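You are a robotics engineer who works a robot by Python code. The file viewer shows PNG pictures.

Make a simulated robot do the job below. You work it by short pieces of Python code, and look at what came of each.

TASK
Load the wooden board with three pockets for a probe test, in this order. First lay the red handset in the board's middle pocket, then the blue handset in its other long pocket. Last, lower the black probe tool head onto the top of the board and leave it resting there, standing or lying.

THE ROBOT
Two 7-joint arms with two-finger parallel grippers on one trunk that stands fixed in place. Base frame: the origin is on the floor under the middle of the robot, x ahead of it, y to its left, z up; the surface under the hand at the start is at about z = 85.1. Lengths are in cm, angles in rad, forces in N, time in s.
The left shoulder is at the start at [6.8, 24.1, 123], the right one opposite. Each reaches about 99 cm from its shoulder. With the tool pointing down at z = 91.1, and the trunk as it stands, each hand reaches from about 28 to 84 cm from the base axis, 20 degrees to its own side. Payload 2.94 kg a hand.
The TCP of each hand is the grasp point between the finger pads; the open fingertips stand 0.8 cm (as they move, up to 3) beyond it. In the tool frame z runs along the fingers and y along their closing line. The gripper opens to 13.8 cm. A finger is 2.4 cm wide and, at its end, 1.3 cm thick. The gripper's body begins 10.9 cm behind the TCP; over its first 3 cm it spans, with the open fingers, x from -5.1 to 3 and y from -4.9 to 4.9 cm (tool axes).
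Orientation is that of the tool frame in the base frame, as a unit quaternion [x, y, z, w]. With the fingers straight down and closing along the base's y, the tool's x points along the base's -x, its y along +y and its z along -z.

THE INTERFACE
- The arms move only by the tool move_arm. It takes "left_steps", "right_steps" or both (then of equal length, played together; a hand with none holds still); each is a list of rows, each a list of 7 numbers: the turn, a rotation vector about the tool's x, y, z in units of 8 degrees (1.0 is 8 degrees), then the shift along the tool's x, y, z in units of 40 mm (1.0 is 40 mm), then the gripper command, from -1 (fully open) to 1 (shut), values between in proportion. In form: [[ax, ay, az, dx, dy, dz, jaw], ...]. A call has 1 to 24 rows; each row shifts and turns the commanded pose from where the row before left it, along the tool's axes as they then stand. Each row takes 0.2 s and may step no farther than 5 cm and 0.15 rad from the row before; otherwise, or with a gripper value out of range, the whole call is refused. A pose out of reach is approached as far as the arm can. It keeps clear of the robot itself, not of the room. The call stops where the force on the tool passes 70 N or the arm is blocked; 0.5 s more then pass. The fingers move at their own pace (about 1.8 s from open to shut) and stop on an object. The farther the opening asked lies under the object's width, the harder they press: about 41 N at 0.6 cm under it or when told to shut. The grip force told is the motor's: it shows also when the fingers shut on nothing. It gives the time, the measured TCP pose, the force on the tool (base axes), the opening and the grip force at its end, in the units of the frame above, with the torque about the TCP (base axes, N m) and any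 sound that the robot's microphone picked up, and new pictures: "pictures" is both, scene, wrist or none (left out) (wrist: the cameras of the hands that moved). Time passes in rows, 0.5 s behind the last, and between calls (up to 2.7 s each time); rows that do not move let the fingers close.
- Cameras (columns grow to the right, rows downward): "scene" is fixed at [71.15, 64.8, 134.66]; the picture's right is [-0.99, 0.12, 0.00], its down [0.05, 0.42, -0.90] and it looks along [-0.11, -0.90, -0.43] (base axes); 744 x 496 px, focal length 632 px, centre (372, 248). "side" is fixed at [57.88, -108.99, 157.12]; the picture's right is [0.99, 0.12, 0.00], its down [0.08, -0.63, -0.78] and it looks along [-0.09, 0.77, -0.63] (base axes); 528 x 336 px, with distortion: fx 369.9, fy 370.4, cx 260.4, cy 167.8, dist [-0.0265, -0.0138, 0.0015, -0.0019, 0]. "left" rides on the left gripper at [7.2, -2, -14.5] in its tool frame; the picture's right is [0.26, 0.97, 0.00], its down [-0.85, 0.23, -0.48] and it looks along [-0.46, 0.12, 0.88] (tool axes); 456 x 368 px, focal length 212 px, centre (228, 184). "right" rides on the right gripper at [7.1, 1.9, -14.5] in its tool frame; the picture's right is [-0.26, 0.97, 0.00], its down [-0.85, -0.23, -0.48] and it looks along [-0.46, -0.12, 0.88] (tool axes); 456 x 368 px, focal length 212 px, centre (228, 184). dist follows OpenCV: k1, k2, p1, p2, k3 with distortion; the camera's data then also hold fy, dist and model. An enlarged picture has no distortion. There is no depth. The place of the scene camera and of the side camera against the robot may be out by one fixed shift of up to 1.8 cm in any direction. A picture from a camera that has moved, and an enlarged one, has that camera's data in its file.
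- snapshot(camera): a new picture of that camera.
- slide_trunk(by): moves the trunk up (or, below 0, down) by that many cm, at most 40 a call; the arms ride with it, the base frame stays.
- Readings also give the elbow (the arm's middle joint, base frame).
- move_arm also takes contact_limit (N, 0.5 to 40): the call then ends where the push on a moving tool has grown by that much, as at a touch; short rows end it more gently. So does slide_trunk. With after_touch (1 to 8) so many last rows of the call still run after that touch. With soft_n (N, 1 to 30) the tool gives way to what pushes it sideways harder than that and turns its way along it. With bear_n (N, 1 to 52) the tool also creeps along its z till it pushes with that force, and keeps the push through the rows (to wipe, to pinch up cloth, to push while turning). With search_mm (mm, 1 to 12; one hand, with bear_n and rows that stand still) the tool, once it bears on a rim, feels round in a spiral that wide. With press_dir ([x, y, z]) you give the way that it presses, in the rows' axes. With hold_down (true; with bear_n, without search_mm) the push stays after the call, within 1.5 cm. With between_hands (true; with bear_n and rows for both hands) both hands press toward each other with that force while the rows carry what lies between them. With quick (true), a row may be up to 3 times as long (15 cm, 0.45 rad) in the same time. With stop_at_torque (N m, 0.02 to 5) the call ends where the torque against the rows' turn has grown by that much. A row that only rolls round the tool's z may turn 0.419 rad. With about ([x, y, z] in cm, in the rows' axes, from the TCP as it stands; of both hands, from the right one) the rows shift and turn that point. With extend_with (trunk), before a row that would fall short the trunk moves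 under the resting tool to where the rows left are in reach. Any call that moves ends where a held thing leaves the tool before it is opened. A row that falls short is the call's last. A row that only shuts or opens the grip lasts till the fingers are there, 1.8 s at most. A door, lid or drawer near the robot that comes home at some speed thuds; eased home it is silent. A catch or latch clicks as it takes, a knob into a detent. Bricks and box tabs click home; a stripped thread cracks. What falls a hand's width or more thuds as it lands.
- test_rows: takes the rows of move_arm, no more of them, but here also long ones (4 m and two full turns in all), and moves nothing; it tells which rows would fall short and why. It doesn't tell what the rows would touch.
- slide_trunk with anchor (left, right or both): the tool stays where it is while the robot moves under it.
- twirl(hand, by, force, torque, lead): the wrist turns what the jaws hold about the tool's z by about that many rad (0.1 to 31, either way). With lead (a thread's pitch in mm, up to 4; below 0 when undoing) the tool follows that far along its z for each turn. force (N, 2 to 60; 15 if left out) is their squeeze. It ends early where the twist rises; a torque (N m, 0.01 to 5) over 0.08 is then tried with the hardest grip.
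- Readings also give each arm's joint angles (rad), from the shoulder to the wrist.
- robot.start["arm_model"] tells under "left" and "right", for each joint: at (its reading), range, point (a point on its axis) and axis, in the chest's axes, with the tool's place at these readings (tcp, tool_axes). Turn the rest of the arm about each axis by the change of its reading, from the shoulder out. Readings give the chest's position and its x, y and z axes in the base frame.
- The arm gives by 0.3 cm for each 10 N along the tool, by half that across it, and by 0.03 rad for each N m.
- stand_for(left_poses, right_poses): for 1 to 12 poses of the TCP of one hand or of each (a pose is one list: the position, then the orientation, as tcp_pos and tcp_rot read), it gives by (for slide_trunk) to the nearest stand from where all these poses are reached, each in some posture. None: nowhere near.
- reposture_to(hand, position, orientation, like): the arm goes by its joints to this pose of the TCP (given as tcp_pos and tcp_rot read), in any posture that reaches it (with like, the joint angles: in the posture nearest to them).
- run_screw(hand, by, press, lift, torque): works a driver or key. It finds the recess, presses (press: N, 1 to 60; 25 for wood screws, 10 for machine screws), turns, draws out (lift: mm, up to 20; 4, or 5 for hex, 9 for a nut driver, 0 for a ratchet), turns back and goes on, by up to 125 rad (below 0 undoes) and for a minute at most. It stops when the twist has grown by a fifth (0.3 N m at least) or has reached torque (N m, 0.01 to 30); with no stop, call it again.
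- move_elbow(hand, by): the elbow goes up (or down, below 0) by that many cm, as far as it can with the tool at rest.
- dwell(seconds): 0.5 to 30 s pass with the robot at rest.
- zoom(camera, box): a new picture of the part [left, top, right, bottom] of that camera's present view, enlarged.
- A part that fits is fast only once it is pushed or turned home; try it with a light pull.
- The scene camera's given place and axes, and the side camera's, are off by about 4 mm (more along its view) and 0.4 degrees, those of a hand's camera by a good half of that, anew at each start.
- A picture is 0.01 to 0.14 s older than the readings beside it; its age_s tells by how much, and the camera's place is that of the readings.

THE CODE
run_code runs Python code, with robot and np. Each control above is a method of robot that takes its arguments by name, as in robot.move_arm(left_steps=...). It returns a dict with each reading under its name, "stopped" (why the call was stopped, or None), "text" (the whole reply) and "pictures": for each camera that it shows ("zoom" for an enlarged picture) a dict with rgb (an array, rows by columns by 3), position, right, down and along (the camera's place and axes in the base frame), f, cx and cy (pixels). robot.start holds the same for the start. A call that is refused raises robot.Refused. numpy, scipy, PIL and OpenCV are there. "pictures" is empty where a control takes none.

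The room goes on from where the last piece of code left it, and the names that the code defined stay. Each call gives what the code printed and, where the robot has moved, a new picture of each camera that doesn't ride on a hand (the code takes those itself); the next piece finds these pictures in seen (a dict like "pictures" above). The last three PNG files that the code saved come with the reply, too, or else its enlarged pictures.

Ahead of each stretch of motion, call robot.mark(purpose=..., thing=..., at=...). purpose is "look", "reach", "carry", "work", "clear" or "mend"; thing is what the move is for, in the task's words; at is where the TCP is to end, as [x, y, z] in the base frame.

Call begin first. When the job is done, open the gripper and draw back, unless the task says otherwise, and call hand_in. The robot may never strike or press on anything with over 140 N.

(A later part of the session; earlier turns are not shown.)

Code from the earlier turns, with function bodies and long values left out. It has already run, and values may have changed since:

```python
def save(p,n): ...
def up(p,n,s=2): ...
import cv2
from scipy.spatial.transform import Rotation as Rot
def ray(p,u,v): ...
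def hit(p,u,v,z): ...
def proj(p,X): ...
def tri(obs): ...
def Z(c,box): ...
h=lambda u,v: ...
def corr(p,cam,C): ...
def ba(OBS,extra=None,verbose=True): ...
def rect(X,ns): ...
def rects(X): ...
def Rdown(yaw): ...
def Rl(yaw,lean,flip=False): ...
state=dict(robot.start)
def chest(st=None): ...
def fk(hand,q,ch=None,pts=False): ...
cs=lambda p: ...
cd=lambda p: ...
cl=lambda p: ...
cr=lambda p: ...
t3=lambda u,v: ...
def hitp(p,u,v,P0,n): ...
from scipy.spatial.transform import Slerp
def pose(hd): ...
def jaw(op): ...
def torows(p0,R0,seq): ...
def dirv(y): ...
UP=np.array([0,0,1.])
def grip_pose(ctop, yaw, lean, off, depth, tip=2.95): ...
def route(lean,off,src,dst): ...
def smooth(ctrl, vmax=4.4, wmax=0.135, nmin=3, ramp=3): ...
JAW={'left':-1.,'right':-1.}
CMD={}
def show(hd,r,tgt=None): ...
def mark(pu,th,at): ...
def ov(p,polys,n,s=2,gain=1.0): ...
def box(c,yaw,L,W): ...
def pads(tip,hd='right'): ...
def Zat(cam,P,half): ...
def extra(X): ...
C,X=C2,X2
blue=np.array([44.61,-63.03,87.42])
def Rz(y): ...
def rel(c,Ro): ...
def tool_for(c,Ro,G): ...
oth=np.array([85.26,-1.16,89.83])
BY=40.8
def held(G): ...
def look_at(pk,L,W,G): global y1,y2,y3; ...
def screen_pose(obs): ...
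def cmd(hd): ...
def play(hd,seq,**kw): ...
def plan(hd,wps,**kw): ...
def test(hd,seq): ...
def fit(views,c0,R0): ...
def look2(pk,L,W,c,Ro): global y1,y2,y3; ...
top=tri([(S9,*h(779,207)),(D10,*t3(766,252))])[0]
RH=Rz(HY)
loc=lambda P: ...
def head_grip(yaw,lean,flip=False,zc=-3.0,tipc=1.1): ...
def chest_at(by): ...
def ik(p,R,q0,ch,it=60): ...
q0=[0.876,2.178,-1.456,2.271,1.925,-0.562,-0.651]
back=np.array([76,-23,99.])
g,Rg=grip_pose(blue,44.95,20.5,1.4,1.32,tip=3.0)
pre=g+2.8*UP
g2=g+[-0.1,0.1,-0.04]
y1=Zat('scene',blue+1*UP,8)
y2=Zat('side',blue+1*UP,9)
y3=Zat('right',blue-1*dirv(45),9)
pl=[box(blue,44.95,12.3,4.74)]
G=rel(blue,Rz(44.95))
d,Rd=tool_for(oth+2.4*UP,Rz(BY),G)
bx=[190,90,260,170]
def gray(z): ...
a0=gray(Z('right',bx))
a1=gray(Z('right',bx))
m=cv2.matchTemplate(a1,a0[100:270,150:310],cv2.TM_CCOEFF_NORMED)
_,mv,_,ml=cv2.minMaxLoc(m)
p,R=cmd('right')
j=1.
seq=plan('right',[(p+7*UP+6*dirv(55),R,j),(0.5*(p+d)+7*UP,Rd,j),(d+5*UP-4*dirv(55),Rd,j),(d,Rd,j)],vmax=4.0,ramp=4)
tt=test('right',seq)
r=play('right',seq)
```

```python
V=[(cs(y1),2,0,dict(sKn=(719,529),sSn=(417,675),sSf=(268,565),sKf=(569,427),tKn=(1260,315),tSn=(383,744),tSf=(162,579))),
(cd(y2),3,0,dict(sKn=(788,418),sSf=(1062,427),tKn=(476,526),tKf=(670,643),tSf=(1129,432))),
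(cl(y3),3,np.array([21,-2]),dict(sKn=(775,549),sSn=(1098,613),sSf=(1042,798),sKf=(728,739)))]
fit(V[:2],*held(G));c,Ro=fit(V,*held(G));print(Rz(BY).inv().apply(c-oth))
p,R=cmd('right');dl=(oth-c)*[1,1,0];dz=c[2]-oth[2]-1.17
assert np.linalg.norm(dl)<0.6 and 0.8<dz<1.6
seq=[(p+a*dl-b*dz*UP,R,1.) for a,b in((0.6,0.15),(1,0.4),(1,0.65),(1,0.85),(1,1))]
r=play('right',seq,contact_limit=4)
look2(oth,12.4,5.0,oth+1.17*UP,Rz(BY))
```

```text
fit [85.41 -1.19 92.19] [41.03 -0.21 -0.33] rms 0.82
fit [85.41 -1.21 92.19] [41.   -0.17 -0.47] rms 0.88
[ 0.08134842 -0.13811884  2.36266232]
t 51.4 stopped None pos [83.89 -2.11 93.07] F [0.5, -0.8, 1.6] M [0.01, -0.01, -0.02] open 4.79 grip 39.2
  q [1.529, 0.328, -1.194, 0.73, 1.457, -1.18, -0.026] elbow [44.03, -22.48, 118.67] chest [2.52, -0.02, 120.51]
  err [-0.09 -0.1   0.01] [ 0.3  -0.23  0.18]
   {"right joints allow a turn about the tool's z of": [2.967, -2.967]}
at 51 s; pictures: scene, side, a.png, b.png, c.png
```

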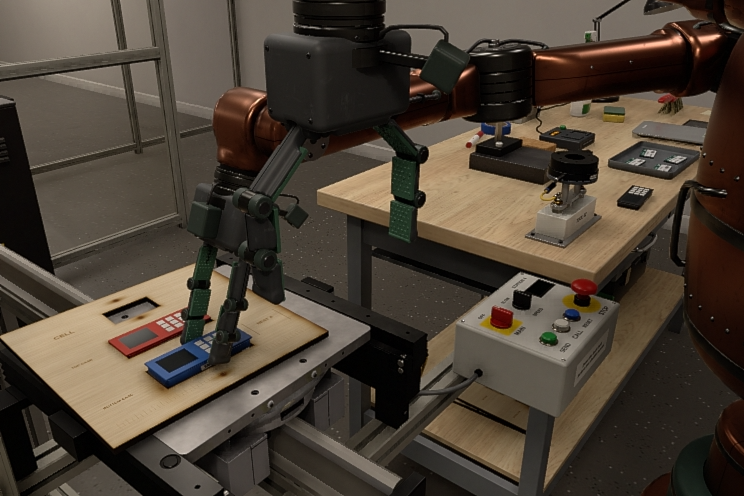

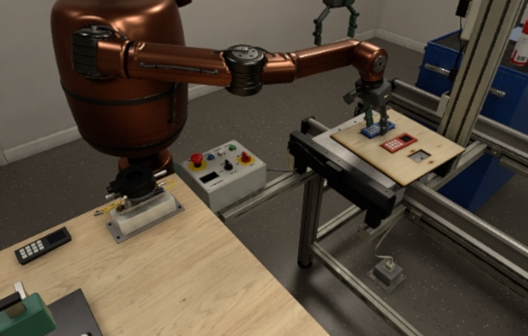

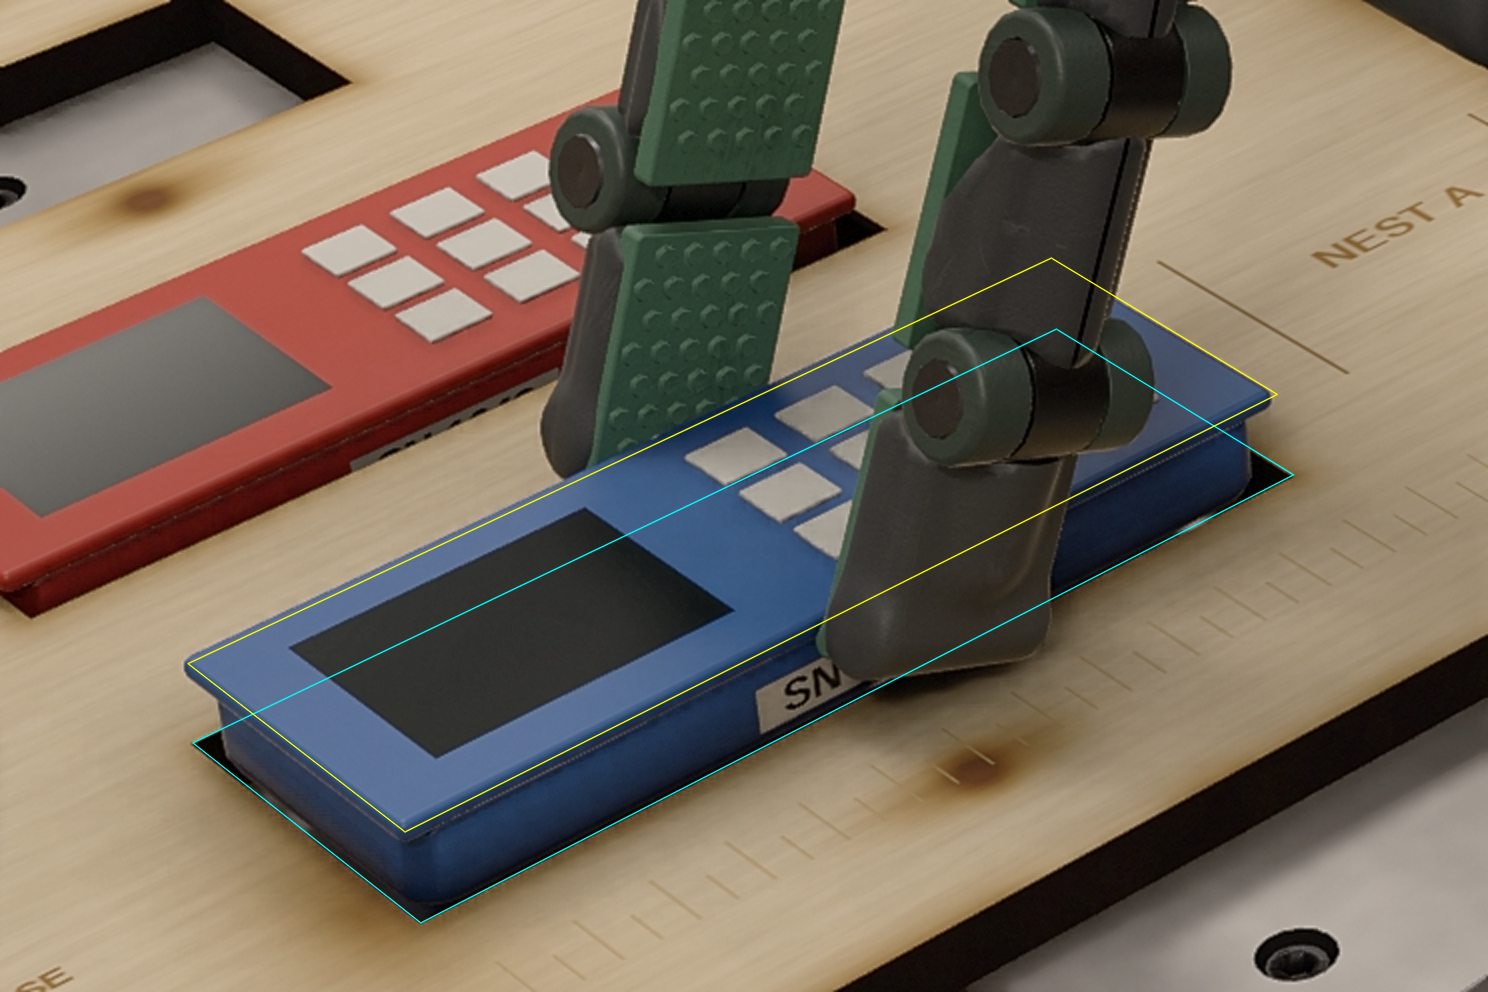

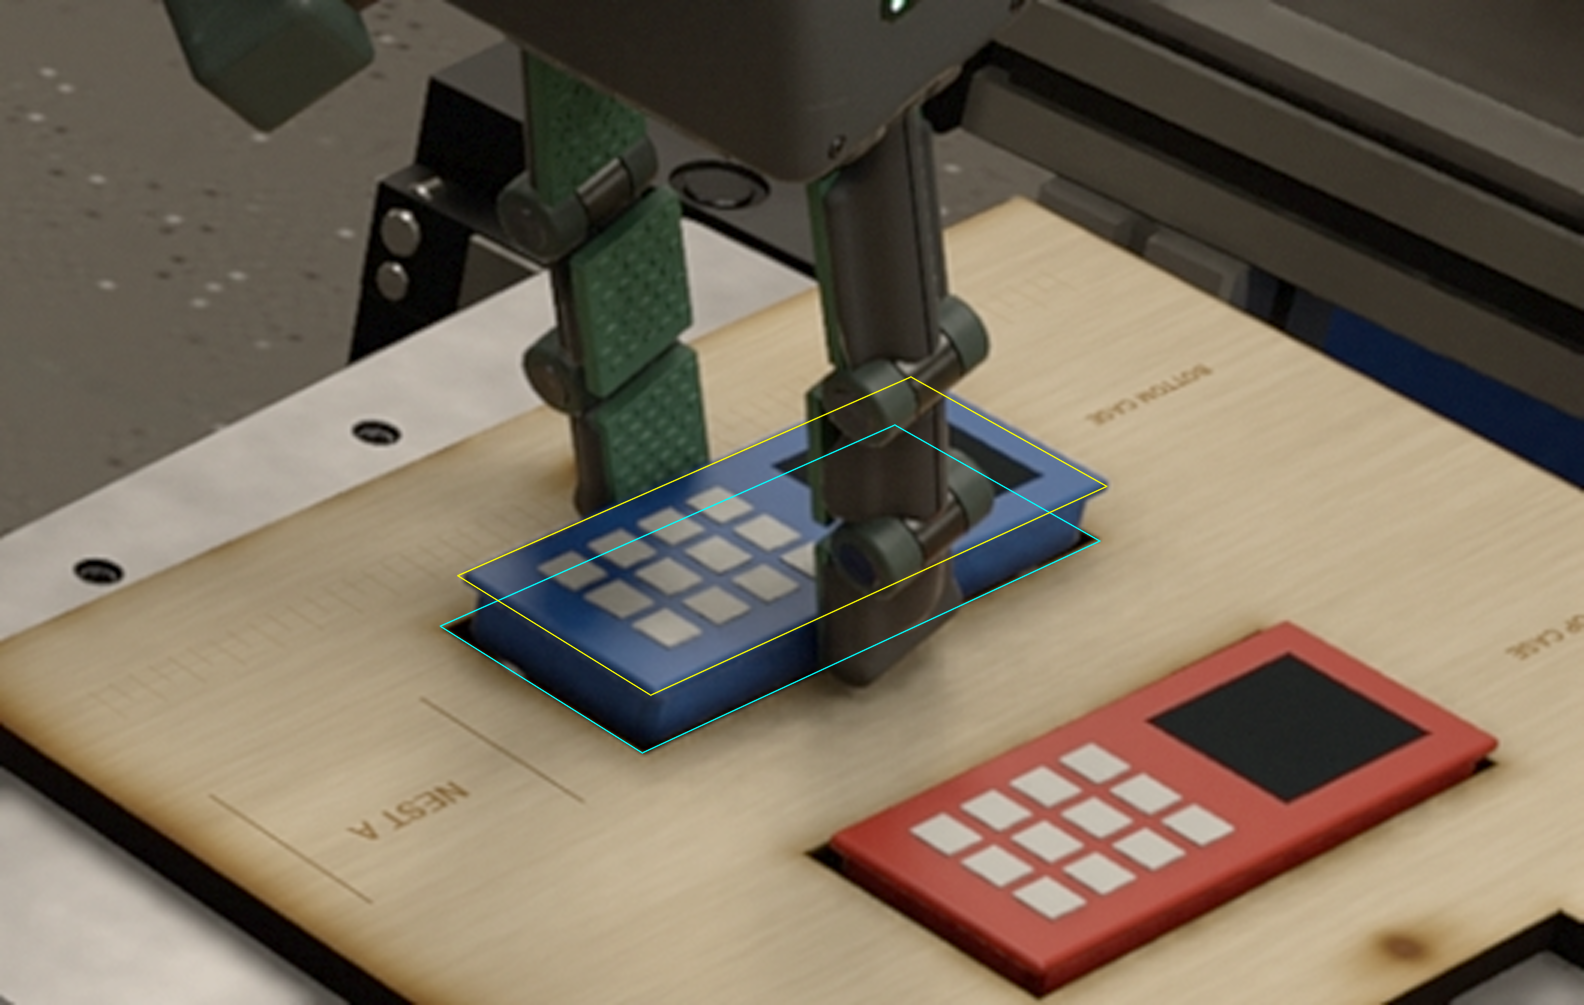

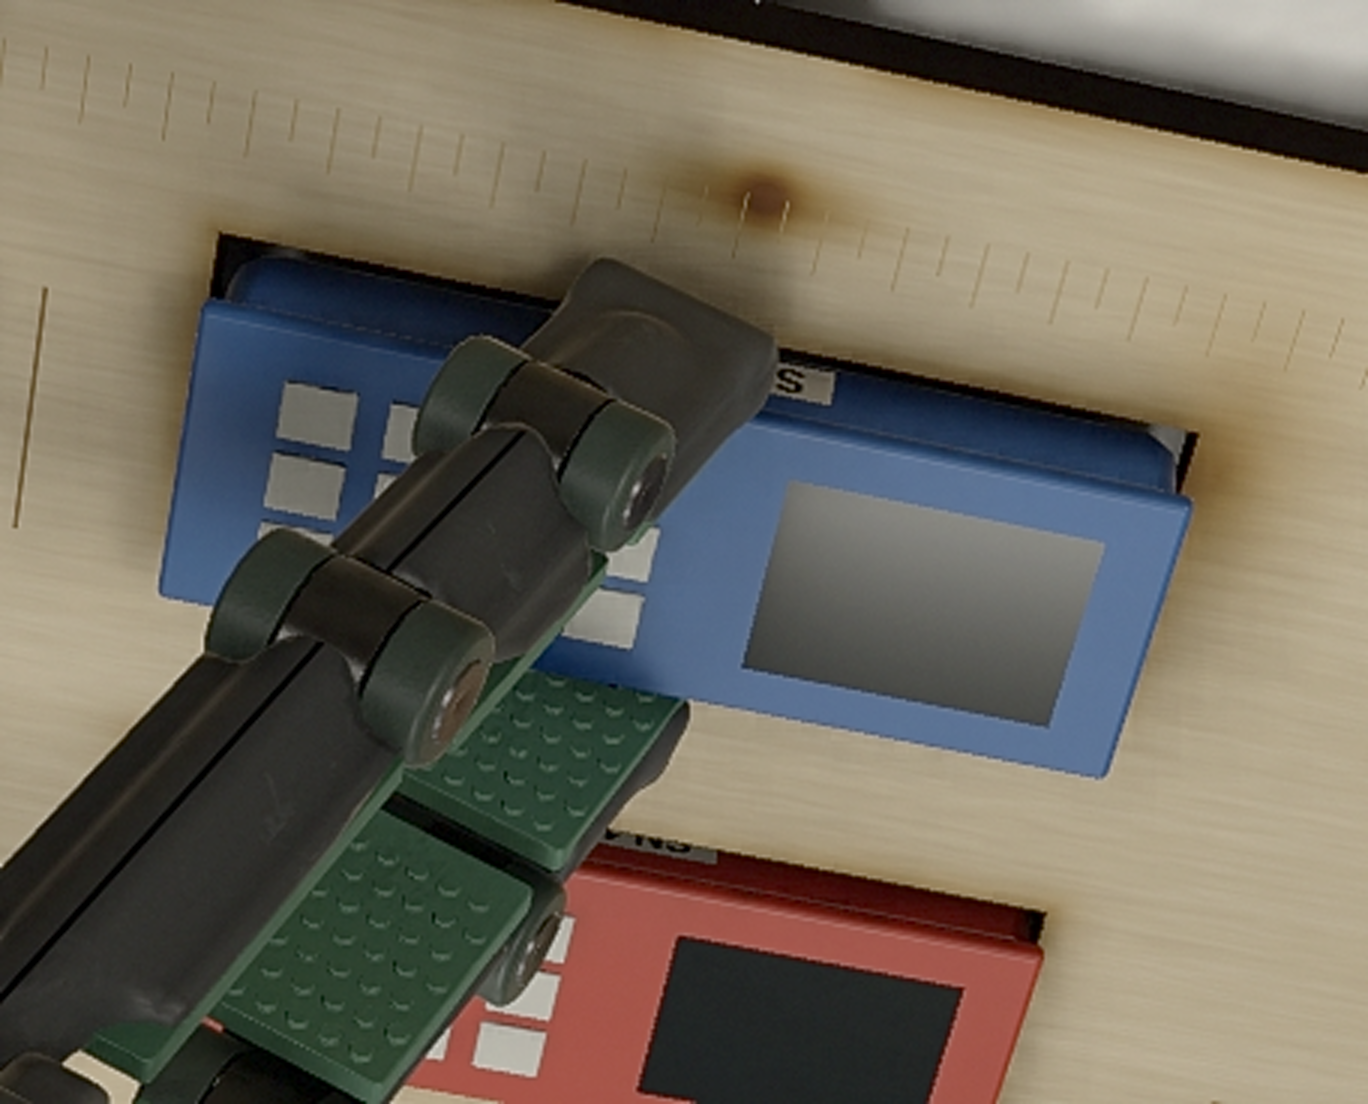

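```python
p,R=cmd('right')
mark('clear','blue handset',p+8*UP-8*dirv(BY))
r=play('right',[(p,R,jaw(6.6))])
look2(oth,12.4,5.0,oth+0.48*UP,Rz(BY))
O=X['BbNL'].copy();O[2]=89.83
def uv(u,v,z=0): return O+u*dirv(BY)+v*dirv(BY-90)+z*UP
def touv(P): return np.stack([(P-O)@dirv(BY),(P-O)@dirv(BY-90),(P-O)@UP],-1)
for k in 'mos': print(k,touv(np.array([X['B'+k+s] for s in('NL','FR')])).round(1).tolist())
for yaw in (45,60,75,85,95):
  for lean in (15,20,25,30,35):
    t,Rt=head_grip(yaw,lean)
    s=[(p+8*UP-8*dirv(BY),R,0),(np.array([42,-45,110.]),Rl((yaw+41)/2,lean),0),(t-9*Rt.apply([0,0,1]),Rt,0),(t,Rt,0),(t+7*UP,Rt,0)]
    print(yaw,lean,test('right',s)[:150])
```

```text
t 52.1 stopped None pos [83.92 -2.01 93.1 ] F [-1.2, -0.1, 1.0] M [0.0, -0.03, 0.01] open 6.56 grip 0.2
  q [1.527, 0.328, -1.194, 0.733, 1.457, -1.18, -0.024] elbow [43.92, -22.42, 118.73] chest [2.51, -0.02, 120.51]
  err [-0.06 -0.    0.04] [ 0.06 -0.17  0.01]
   {'left_mean force': [0.13, -0.12, -0.11], 'right_mean force': [0.35, -0.4, 1.64], "right joints allow a turn about the tool's z of": [2.967, -2.967]}
m [[8.9, 13.2, -0.0], [21.3, 18.4, 0.0]]
o [[8.8, 4.4, 0.0], [21.2, 9.4, 0.0]]
s [[11.7, 21.9, 0.0], [18.5, 25.8, 0.0]]
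45 15 every row is in reach
45 20 every row is in reach
45 25 every row is in reach
45 30 every row is in reach
45 35 every row is in reach
60 15 right hand would fall short: row 3, 4, 5 (row 3: joint 1, 4 at its end (1 is at the shoulder); short by 3.3 cm and 0.017 rad; another posture of the a
60 20 every row is in reach
60 25 right hand would fall short: row 4, 5 (row 4: joint 1, 4 at its end (1 is at the shoulder); short by 5.4 cm and 0.0 rad; another posture of the arm re
60 30 every row is in reach
60 35 every row is in reach
75 15 right hand would fall short: row 4, 5 (row 4: joint 1, 4 at its end (1 is at the shoulder); short by 8.0 cm and 0.0 rad; another posture of the arm re
75 20 right hand would fall short: row 4, 5 (row 4: joint 1, 4 at its end (1 is at the shoulder); short by 3.5 cm and 0.0 rad; another posture of the arm re
75 25 every row is in reach
75 30 every row is in reach
75 35 every row is in reach
85 15 right hand would fall short: row 4, 5 (row 4: joint 1, 4 at its end (1 is at the shoulder); short by 5.7 cm and 0.0 rad; another posture of the arm re
85 20 right hand would fall short: row 4 (row 4: joint 1, 4 at its end (1 is at the shoulder); short by 1.2 cm and 0.0 rad; another posture of the arm reach
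85 25 every row is in reach
85 30 every row is in reach
85 35 every row is in reach
95 15 right hand would fall short: row 4, 5 (row 4: joint 1, 4 at its end (1 is at the shoulder); short by 4.1 cm and 0.0 rad; another posture of the arm re
95 20 every row is in reach
95 25 every row is in reach
95 30 every row is in reach
95 35 every row is in reach
at 52 s; pictures: scene, side, a.png, b.png, c.png
```

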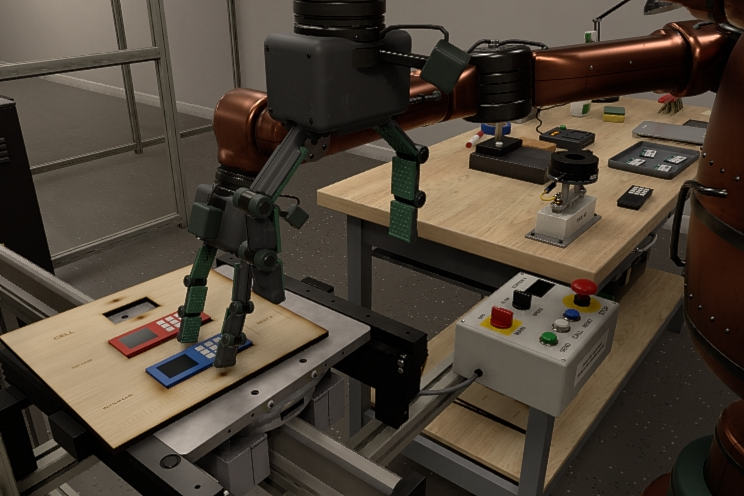

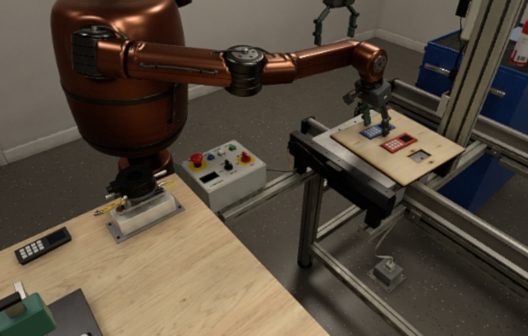

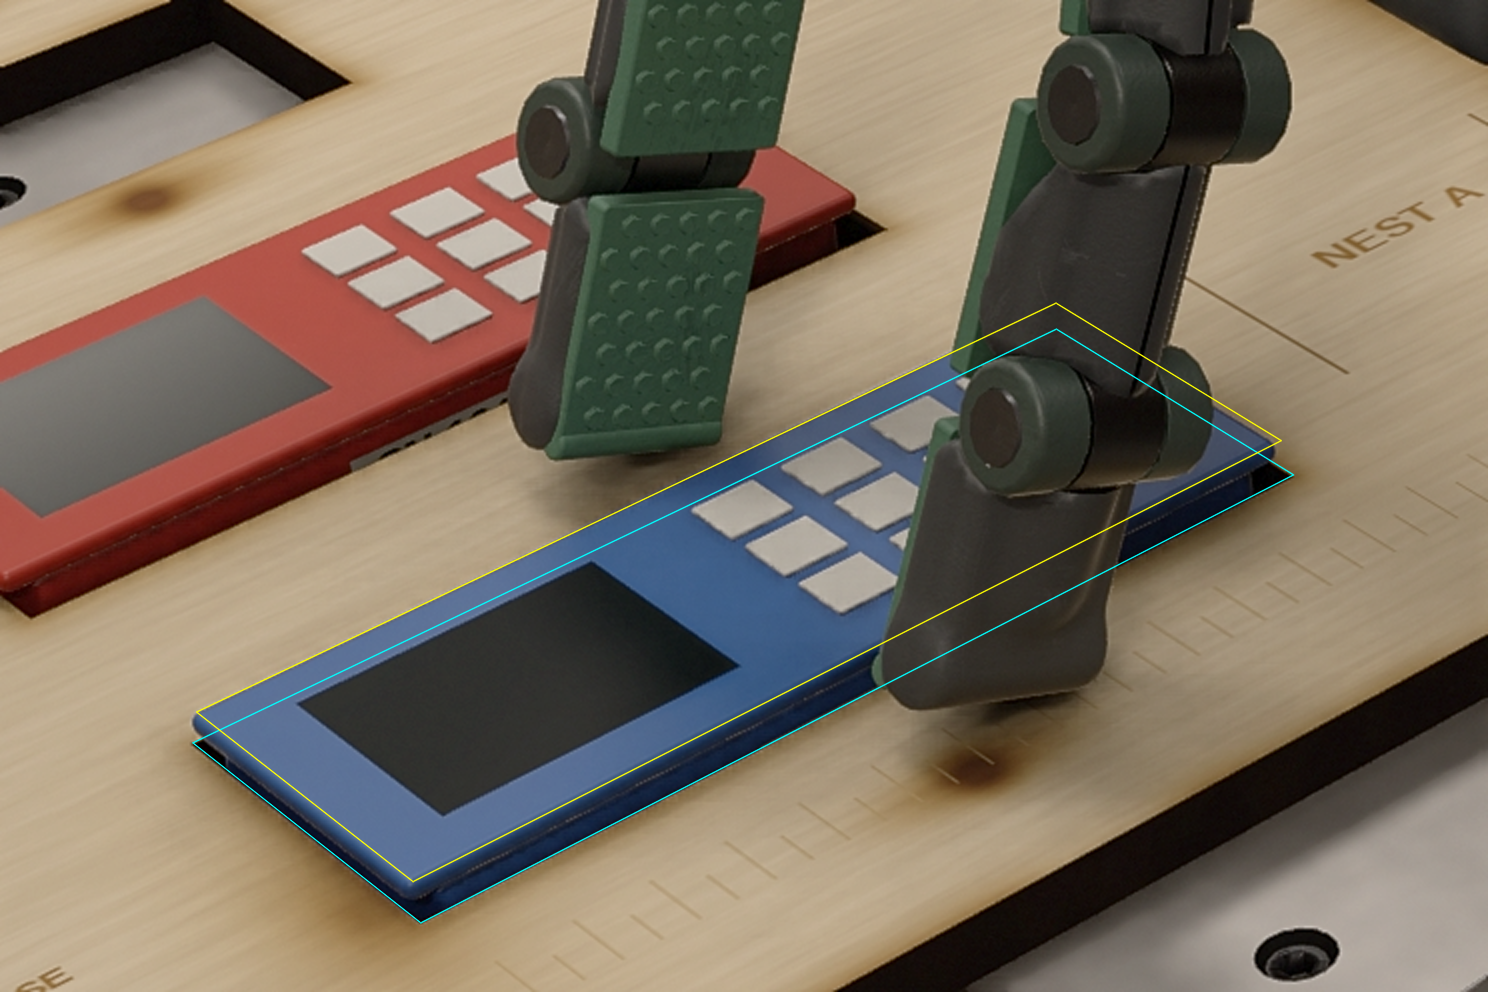

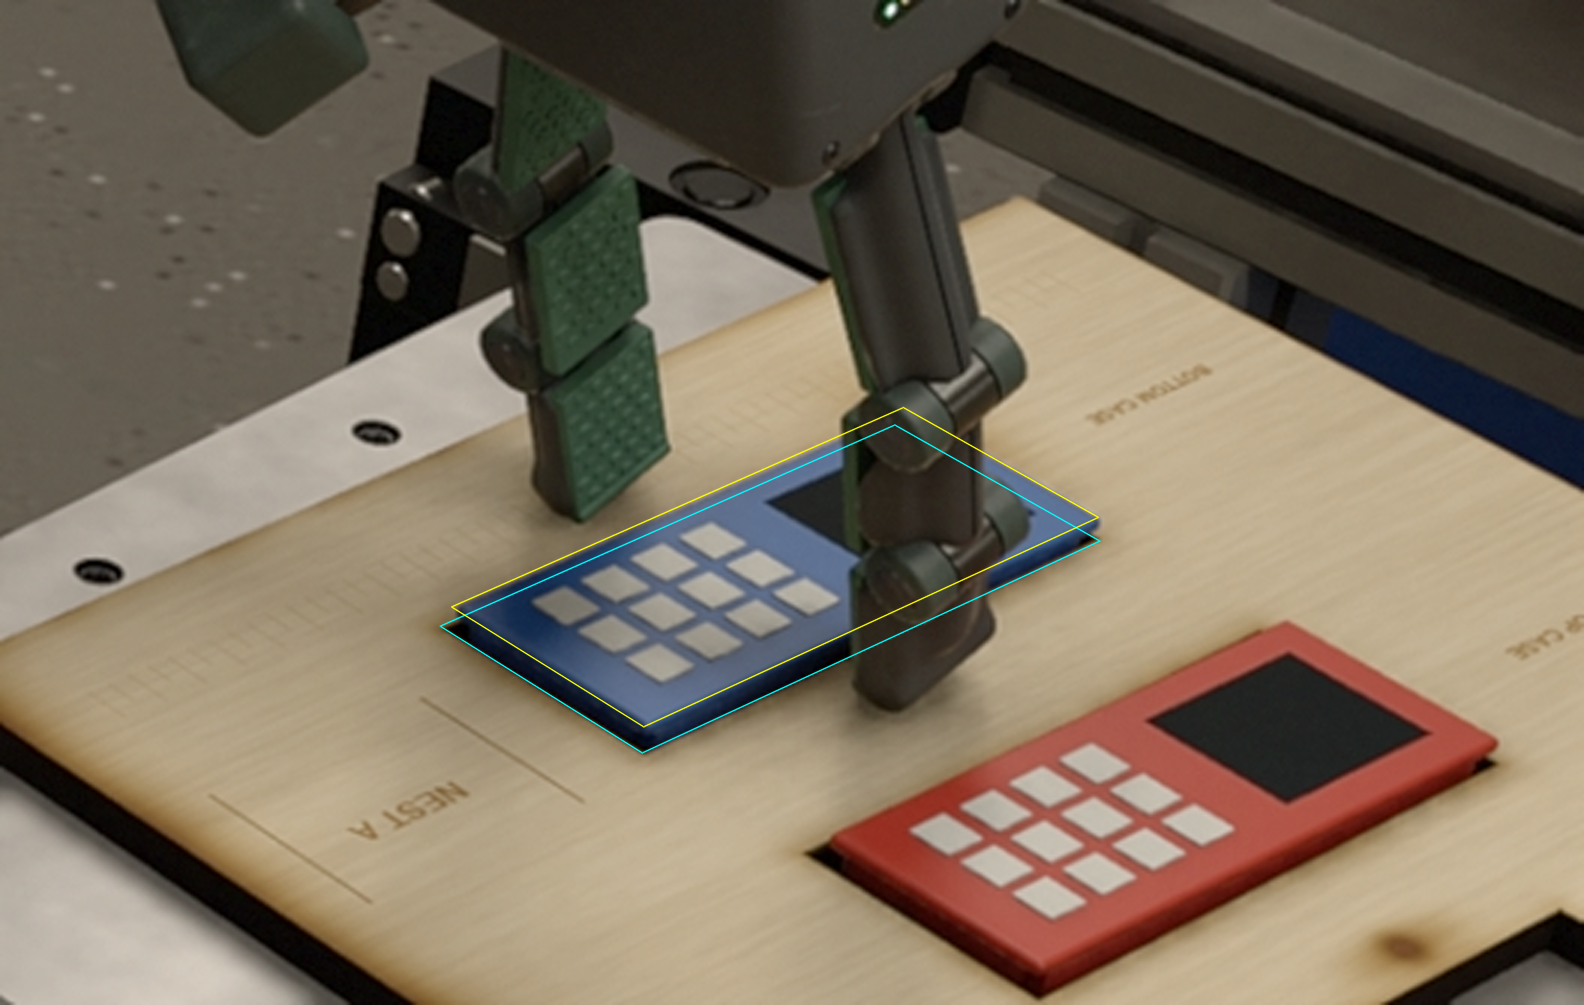

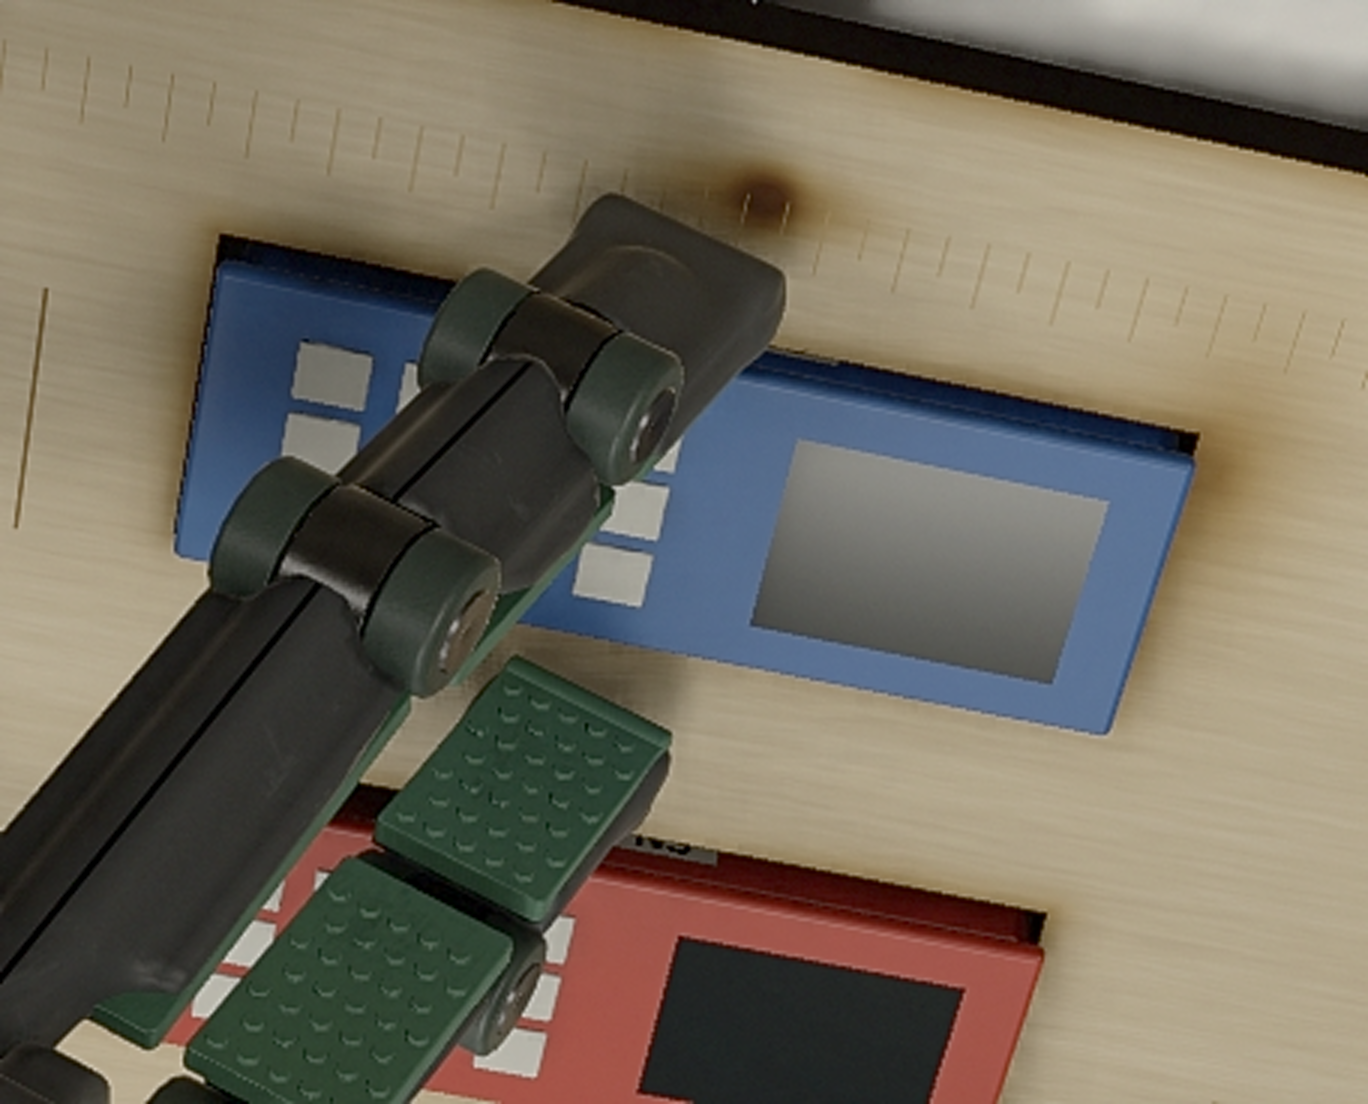

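```python
def tipz(op): return -3.7+np.sqrt(6.7**2-(op/2-1.93)**2)
print([round(tipz(o),2) for o in(4.8,7.5,8.8,9.4,11,13.8)])
def finger_pts(op):
    t=tipz(op);P=[]
    for s in(1,-1):
        for z in np.linspace(t-7.5,t,31):
            kn=3.3<t-z<5.1
            for y in (0,0.4,0.85,1.3)+((2.1,) if kn else ()):
                w=1.5 if kn and y>0.3 else 1.25
                for x in np.linspace(-w,w,5): P.append([x,s*(op/2+y),z])
    return np.array(P)
def sdbox(P,lo,hi):
    q=np.maximum(np.array(lo)-P,P-np.array(hi));return np.linalg.norm(np.maximum(q,0),axis=1)+np.minimum(q.max(1),0)
def extras(P): return min(sdbox(P,(-5.8,-1.33,-1.8),(-4,1.33,0)).min(),sdbox(P,(-6.9,-.7,-1.65),(-4,.7,-.25)).min(),sdbox(P,(-7.8,-.35,-3),(7.8,.35,-2.3)).min(),sdbox(P,(1.5,-3.15,-6.5),(5.4,-2,-5.3)).min())
al=np.radians(22)
for yaw,lean in((95,20),(95,24),(92,23),(88,24),(85,25),(100,20)):
  for ztip,op in((-1.5,8.8),(-3.0,9.3),(-3.6,9.4),(-4.2,9.4)):
    for lat in (0.3,0.7):
        R=Rl(yaw,lean);t=top+ztip*UP+lat*dirv(yaw)-R.apply([0,0,tipz(op)])
        P=RH.inv().apply(t+R.apply(finger_pts(op))-top)
        P2=RH.inv().apply(t+R.apply(finger_pts(op+2))-top)
        hgt=((4.7-P[:,1])*np.cos(al)+(P[:,2]+4)*np.sin(al)).min()
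        print(yaw,lean,ztip,lat,'parts',round(extras(P),2),round(extras(P2),2),'lying',round(hgt,2))
```

```text
[np.float64(2.98), np.float64(2.75), np.float64(2.53), np.float64(2.4), np.float64(1.97), np.float64(0.79)]
95 20 -1.5 0.3 parts 0.3 0.9 lying 1.01
95 20 -1.5 0.7 parts 0.58 1.2 lying 0.73
95 20 -3.0 0.3 parts 0.07 0.65 lying 0.3
95 20 -3.0 0.7 parts 0.33 0.95 lying 0.01
95 20 -3.6 0.3 parts -0.03 0.54 lying 0.04
95 20 -3.6 0.7 parts 0.21 0.82 lying -0.24
95 20 -4.2 0.3 parts -0.16 0.43 lying -0.18
95 20 -4.2 0.7 parts 0.07 0.66 lying -0.46
95 24 -1.5 0.3 parts 0.16 0.77 lying 1.06
95 24 -1.5 0.7 parts 0.46 1.06 lying 0.78
95 24 -3.0 0.3 parts -0.08 0.46 lying 0.35
95 24 -3.0 0.7 parts 0.15 0.73 lying 0.07
95 24 -3.6 0.3 parts -0.23 0.41 lying 0.1
95 24 -3.6 0.7 parts 0.0 0.58 lying -0.19
95 24 -4.2 0.3 parts -0.37 0.4 lying -0.13
95 24 -4.2 0.7 parts -0.14 0.44 lying -0.41
92 23 -1.5 0.3 parts 0.41 1.06 lying 0.89
92 23 -1.5 0.7 parts 0.7 1.35 lying 0.62
92 23 -3.0 0.3 parts 0.15 0.78 lying 0.17
92 23 -3.0 0.7 parts 0.42 1.06 lying -0.1
92 23 -3.6 0.3 parts 0.04 0.66 lying -0.09
92 23 -3.6 0.7 parts 0.27 0.92 lying -0.36
92 23 -4.2 0.3 parts -0.1 0.57 lying -0.31
92 23 -4.2 0.7 parts 0.12 0.74 lying -0.58
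88 24 -1.5 0.3 parts 0.68 1.38 lying 0.71
88 24 -1.5 0.7 parts 0.93 1.63 lying 0.45
88 24 -3.0 0.3 parts 0.41 1.12 lying -0.02
88 24 -3.0 0.7 parts 0.68 1.37 lying -0.28
88 24 -3.6 0.3 parts 0.28 0.98 lying -0.28
88 24 -3.6 0.7 parts 0.54 1.24 lying -0.54
88 24 -4.2 0.3 parts 0.12 0.85 lying -0.51
88 24 -4.2 0.7 parts 0.36 1.06 lying -0.76
85 25 -1.5 0.3 parts 0.86 1.59 lying 0.59
85 25 -1.5 0.7 parts 1.11 1.84 lying 0.35
85 25 -3.0 0.3 parts 0.62 1.35 lying -0.15
85 25 -3.0 0.7 parts 0.86 1.59 lying -0.39
85 25 -3.6 0.3 parts 0.48 1.22 lying -0.41
85 25 -3.6 0.7 parts 0.72 1.46 lying -0.65
85 25 -4.2 0.3 parts 0.31 1.08 lying -0.63
85 25 -4.2 0.7 parts 0.56 1.29 lying -0.87
100 20 -1.5 0.3 parts -0.05 0.46 lying 1.3
100 20 -1.5 0.7 parts 0.24 0.77 lying 1.0
100 20 -3.0 0.3 parts -0.29 0.2 lying 0.61
100 20 -3.0 0.7 parts -0.03 0.48 lying 0.3
100 20 -3.6 0.3 parts -0.4 0.19 lying 0.36
100 20 -3.6 0.7 parts -0.14 0.34 lying 0.05
100 20 -4.2 0.3 parts -0.54 0.19 lying 0.13
100 20 -4.2 0.7 parts -0.28 0.22 lying -0.17
at 52 s; pictures: none, as the robot has not moved
```

```python
p,R=cmd('right')
def hg(yaw,lean,ztip=-3.0,lat=0.35):
    Rh=Rl(yaw,lean);return top+ztip*UP+lat*dirv(yaw)-Rh.apply([0,0,tipz(9.3)]),Rh
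def lying(u,v,dyaw,alpha):
    Ro=Rz(dyaw+90)*Rot.from_euler('x',-(90-alpha),degrees=True)
    return uv(u,v)-Ro.apply([0,4.7,-4]),Ro
c_,Ro_=lying(4.5,16.3,-4,22);print(touv(c_+Ro_.apply([[5.2,.6,-14],[-5.2,.6,-14],[0,0,0]])).round(1))
for yaw,lean in((90,24),(90,26),(92,24)):
    g,Rg=hg(yaw,lean);pre=g-6.5*Rg.apply([0,0,1]);j=jaw(12)
    s1=plan('right',[(p+3*UP-0.5*dirv(BY),R,JAW['right']),(p+6*UP-6*dirv(BY),R,JAW['right'])],vmax=3)
    s2=smooth([s1[-1],(np.array([48,-42,110.]),Rl(65,23),j),(pre-6*Rg.apply([0,0,1]),Rg,j),(pre,Rg,j)],vmax=4.5)
    print(yaw,lean,len(s1),len(s2),test('right',[s1[-1]]+s2[1:-1:1][-20:]+[s2[-1],(g,Rg,j),(g+7*UP,Rg,j)]))
    Gh=(Rg.inv().apply(top-g),Rg.inv()*RH)
    base=[s1[-1]]+s2[2::3]+[(g,Rg,j),(g+7*UP,Rg,j)]
    for nm,(c_,Ro_) in [('stand',(uv(4.6,15,14),Rz(BY-90))),('lie-4',lying(4.5,16.3,-4,22)),('lie-20',lying(4,13.6,-20,22)),('lie-49',lying(6,16,-49,22))]:
        d,Rd=tool_for(c_,Ro_,Gh);Rm=Slerp([0,1],Rot.concatenate([Rg,Rd]))(0.5)
        print('  ',nm,(d-25.7*Rd.apply([0,0,1])).round(0),test('right',base+[(np.array([50,-35,110.]),Rm,j),(d+5*UP,Rd,j),(d,Rd,j),(d-8*Rd.apply([0,0,1]),Rd,j)]))
```

```text
[[15.8 20.2  0.1]
 [ 8.5 27.6  0.1]
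 [ 3.1 14.9  5.9]]
90 24 6 21 right hand would fall short: row 20, 21, 23 (row 20: joint 2 at its end (1 is at the shoulder); short by 1.1 cm and 0.0 rad; another posture of the arm reaches the last pose; with extend_with the robot looks for a place from which the rows are in reach)
   stand [ 72. -13. 127.] right hand would fall short: row 8, 10 (row 8: joint 2 at its end (1 is at the shoulder); short by 1.0 cm and 0.0 rad; another posture of the arm reaches the last pose; with extend_with the robot looks for a place from which the rows are in reach)
   lie-4 [ 63. -22. 111.] right hand would fall short: row 8, 10 (row 8: joint 2 at its end (1 is at the shoulder); short by 1.0 cm and 0.0 rad; another posture of the arm reaches the last pose; with extend_with the robot looks for a place from which the rows are in reach)
   lie-20 [ 60. -14. 111.] right hand would fall short: row 8, 10 (row 8: joint 2 at its end (1 is at the shoulder); short by 1.0 cm and 0.0 rad; another posture of the arm reaches the last pose; with extend_with the robot looks for a place from which the rows are in reach)
   lie-49 [ 65.  -4. 111.] right hand would fall short: row 8, 10 (row 8: joint 2 at its end (1 is at the shoulder); short by 1.0 cm and 0.0 rad; another posture of the arm reaches the last pose; with extend_with the robot looks for a place from which the rows are in reach)
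90 26 6 21 right hand would fall short: row 20, 21, 23 (row 20: joint 2 at its end (1 is at the shoulder); short by 0.6 cm and 0.0 rad; another posture of the arm reaches the last pose; with extend_with the robot looks for a place from which the rows are in reach)
   stand [ 71. -13. 126.] right hand would fall short: row 10 (row 10: joint 2 at its end (1 is at the shoulder); short by 3.9 cm and 0.0 rad; another posture of the arm reaches the last pose; with extend_with the robot looks for a place from which the rows are in reach)
   lie-4 [ 63. -22. 112.] right hand would fall short: row 10 (row 10: joint 2 at its end (1 is at the shoulder); short by 3.9 cm and 0.0 rad; another posture of the arm reaches the last pose; with extend_with the robot looks for a place from which the rows are in reach)
   lie-20 [ 60. -15. 112.] right hand would fall short: row 10 (row 10: joint 2 at its end (1 is at the shoulder); short by 3.9 cm and 0.0 rad; another posture of the arm reaches the last pose; with extend_with the robot looks for a place from which the rows are in reach)
   lie-49 [ 65.  -5. 112.] right hand would fall short: row 10 (row 10: joint 2 at its end (1 is at the shoulder); short by 3.9 cm and 0.0 rad; another posture of the arm reaches the last pose; with extend_with the robot looks for a place from which the rows are in reach)
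92 24 6 21 right hand would fall short: row 21, 23 (row 21: joint 2 at its end (1 is at the shoulder); short by 1.2 cm and 0.0 rad; another posture of the arm reaches the last pose; with extend_with the robot looks for a place from which the rows are in reach)
   stand [ 72. -14. 127.] right hand would fall short: row 10 (row 10: joint 2, 4 at its end (1 is at the shoulder); short by 3.5 cm and 0.0 rad; another posture of the arm reaches the last pose; with extend_with the robot looks for a place from which the rows are in reach)
   lie-4 [ 63. -21. 112.] right hand would fall short: row 10 (row 10: joint 2, 4 at its end (1 is at the shoulder); short by 3.5 cm and 0.0 rad; another posture of the arm reaches the last pose; with extend_with the robot looks for a place from which the rows are in reach)
   lie-20 [ 60. -14. 112.] right hand would fall short: row 10 (row 10: joint 2, 4 at its end (1 is at the shoulder); short by 3.5 cm and 0.0 rad; another posture of the arm reaches the last pose; with extend_with the robot looks for a place from which the rows are in reach)
   lie-49 [ 66.  -4. 112.] right hand would fall short: row 10 (row 10: joint 2, 4 at its end (1 is at the shoulder); short by 3.5 cm and 0.0 rad; another posture of the arm reaches the last pose; with extend_with the robot looks for a place from which the rows are in reach)
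at 52 s; pictures: scene, side
```

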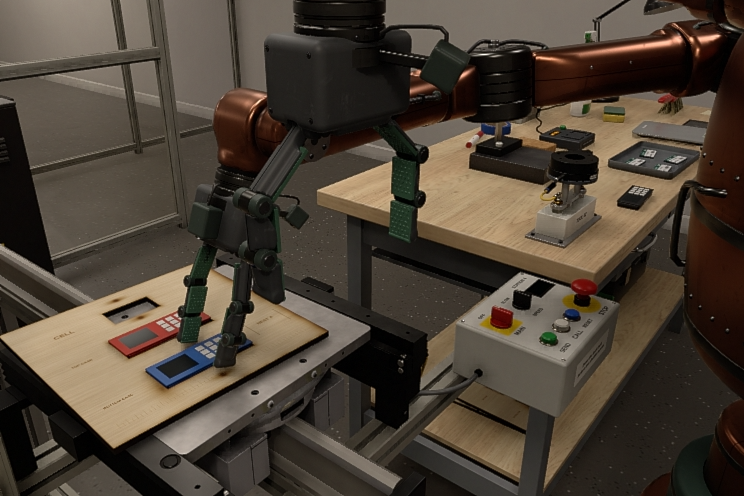

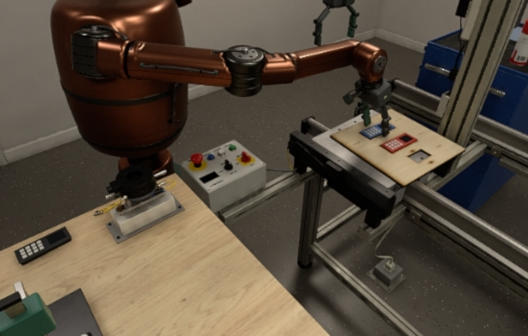

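```python
def chest_up(by,bow): return np.array([2.5*bow,0,120.6+by]),Rot.from_euler('y',0.0694*bow).as_matrix()
g,Rg=hg(90,25)
for by in (0,8,12,16,20):
  for bow in ((1,) if by==0 else (0,1)):
    for dz in (0,8):
        q,e,P=ik(g+dz*UP,Rg,q0,chest_up(by,bow));print(by,bow,dz,q.round(2),round(e,3),P[3].round(0),P[5].round(0))
```

```text
0 1 0 [ 1.21  2.52 -1.49  2.48  2.32 -1.11 -1.61] 0.0 [-11. -53. 139.] [ 21. -56. 123.]
0 1 8 [ 1.44  2.57 -1.36  2.43  2.44 -1.42 -1.49] 0.038 [-14. -53. 136.] [ 22. -56. 131.]
8 0 0 [ 0.98  2.29 -1.57  2.44  2.18 -0.85 -1.59] 0.0 [ -6. -56. 147.] [ 21. -56. 123.]
8 0 8 [ 1.17  2.43 -1.47  2.44  2.3  -1.12 -1.54] 0.0 [-12. -54. 146.] [ 21. -56. 131.]
8 1 0 [ 1.02  2.37 -1.59  2.47  2.2  -0.82 -1.66] 0.0 [ -5. -55. 148.] [ 21. -56. 123.]
8 1 8 [ 1.21  2.52 -1.49  2.48  2.32 -1.11 -1.61] 0.0 [-11. -53. 147.] [ 21. -56. 131.]
12 0 0 [ 0.88  2.2  -1.59  2.42  2.11 -0.72 -1.59] 0.0 [ -3. -58. 150.] [ 21. -56. 123.]
12 0 8 [ 1.08  2.37 -1.53  2.45  2.24 -0.98 -1.57] 0.0 [ -9. -55. 151.] [ 21. -56. 131.]
12 1 0 [ 0.92  2.27 -1.63  2.45  2.13 -0.69 -1.66] 0.0 [ -2. -57. 151.] [ 21. -56. 123.]
12 1 8 [ 1.11  2.45 -1.55  2.48  2.26 -0.96 -1.64] 0.0 [ -8. -54. 152.] [ 21. -56. 131.]
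16 0 0 [ 0.79  2.1  -1.61  2.38  2.05 -0.61 -1.58] 0.0 [ -0. -59. 152.] [ 21. -56. 123.]
16 0 8 [ 0.98  2.29 -1.57  2.44  2.18 -0.85 -1.59] 0.0 [ -6. -56. 155.] [ 21. -56. 131.]
16 1 0 [ 0.82  2.16 -1.64  2.42  2.07 -0.57 -1.64] 0.0 [  1. -58. 153.] [ 21. -56. 123.]
16 1 8 [ 1.02  2.37 -1.59  2.47  2.2  -0.82 -1.66] 0.0 [ -5. -55. 156.] [ 21. -56. 131.]
20 0 0 [ 0.69  2.   -1.61  2.33  1.98 -0.52 -1.55] 0.0 [  2. -60. 153.] [ 21. -56. 123.]
20 0 8 [ 0.88  2.2  -1.59  2.42  2.11 -0.72 -1.59] 0.0 [ -3. -58. 158.] [ 21. -56. 131.]
20 1 0 [ 0.72  2.06 -1.64  2.37  2.   -0.47 -1.62] 0.0 [  4. -60. 155.] [ 21. -56. 123.]
20 1 8 [ 0.92  2.27 -1.63  2.45  2.13 -0.69 -1.66] 0.0 [ -2. -57. 159.] [ 21. -56. 131.]
at 52 s; pictures: none, as the robot has not moved
```

```python
p,R=cmd('right')
mark('clear','blue handset',p+10*UP)
r=robot.slide_trunk(by=10);state.update(r);show('right',r);print(r['left_tcp_pos'],r['chest axes'])
CMD['right']=pose('right');CMD['left']=pose('left')
for yaw,lean in((90,24),(90,26),(92,23)):
    g,Rg=hg(yaw,lean);pre=g-6.5*Rg.apply([0,0,1]);j=jaw(12)
    s2=plan('right',[(np.array([48,-42,109.]),Rl(65,23),j),(pre-5*Rg.apply([0,0,1]),Rg,j),(pre,Rg,j)],vmax=4.5)
    print(yaw,lean,len(s2),test('right',s2[-22:]+[(g,Rg,j),(g+7*UP,Rg,j)]))
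    Gh=(Rg.inv().apply(top-g),Rg.inv()*RH)
    base=s2[2::2]+[(g,Rg,j),(g+7*UP,Rg,j)]
    for nm,(c_,Ro_) in [('stand',(uv(4.6,15,14),Rz(BY-90))),('lie-4',lying(4.5,16.3,-4,22)),('lie-20',lying(4,13.6,-20,22)),('lie-49',lying(6,16,-49,22))]:
        d,Rd=tool_for(c_,Ro_,Gh);Rm=Slerp([0,1],Rot.concatenate([Rg,Rd]))(0.5)
        print('  ',nm,test('right',base+[(np.array([50,-35,110.]),Rm,j),(d+5*UP,Rd,j),(d,Rd,j),(d-8*Rd.apply([0,0,1]),Rd,j)]))
```

```text
t 54.0 stopped None pos [ 83.76  -2.19 103.89] F [0.5, 0.0, 0.0] M [0.01, -0.02, 0.0] open 6.56 grip 0.1
  q [1.581, 0.103, -1.159, 0.251, 1.534, -1.173, -0.291] elbow [41.01, -14.08, 130.2] chest [0.99, 0.04, 130.72]
[69.0, 19.23, 122.96] [[0.9997, 0.0, -0.026], [0.0, 1.0, -0.0006], [0.026, 0.0006, 0.9997]]
90 24 21 every row is in reach
   stand every row is in reach
   lie-4 every row is in reach
   lie-20 every row is in reach
   lie-49 right hand would fall short: row 14, 15, 16 (row 14: joint 1, 2 at its end (1 is at the shoulder); short by 28.9 cm and 0.419 rad; another posture of the arm reaches the last pose; with extend_with the robot looks for a place from which the rows are in reach)
90 26 22 every row is in reach
   stand every row is in reach
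   lie-4 every row is in reach
   lie-20 every row is in reach
   lie-49 right hand would fall short: row 14, 15, 16 (row 14: joint 1, 2 at its end (1 is at the shoulder); short by 28.2 cm and 0.419 rad; another posture of the arm reaches the last pose; with extend_with the robot looks for a place from which the rows are in reach)
92 23 21 every row is in reach
   stand every row is in reach
   lie-4 every row is in reach
   lie-20 right hand would fall short: row 14, 15, 16 (row 14: joint 1, 2 at its end (1 is at the shoulder); short by 22.8 cm and 0.367 rad; another posture of the arm reaches the last pose; with extend_with the robot looks for a place from which the rows are in reach)
   lie-49 right hand would fall short: row 14, 15, 16 (row 14: joint 1, 2 at its end (1 is at the shoulder); short by 29.3 cm and 0.436 rad; another posture of the arm reaches the last pose; with extend_with the robot looks for a place from which the rows are in reach)
at 54 s; pictures: scene, side
```

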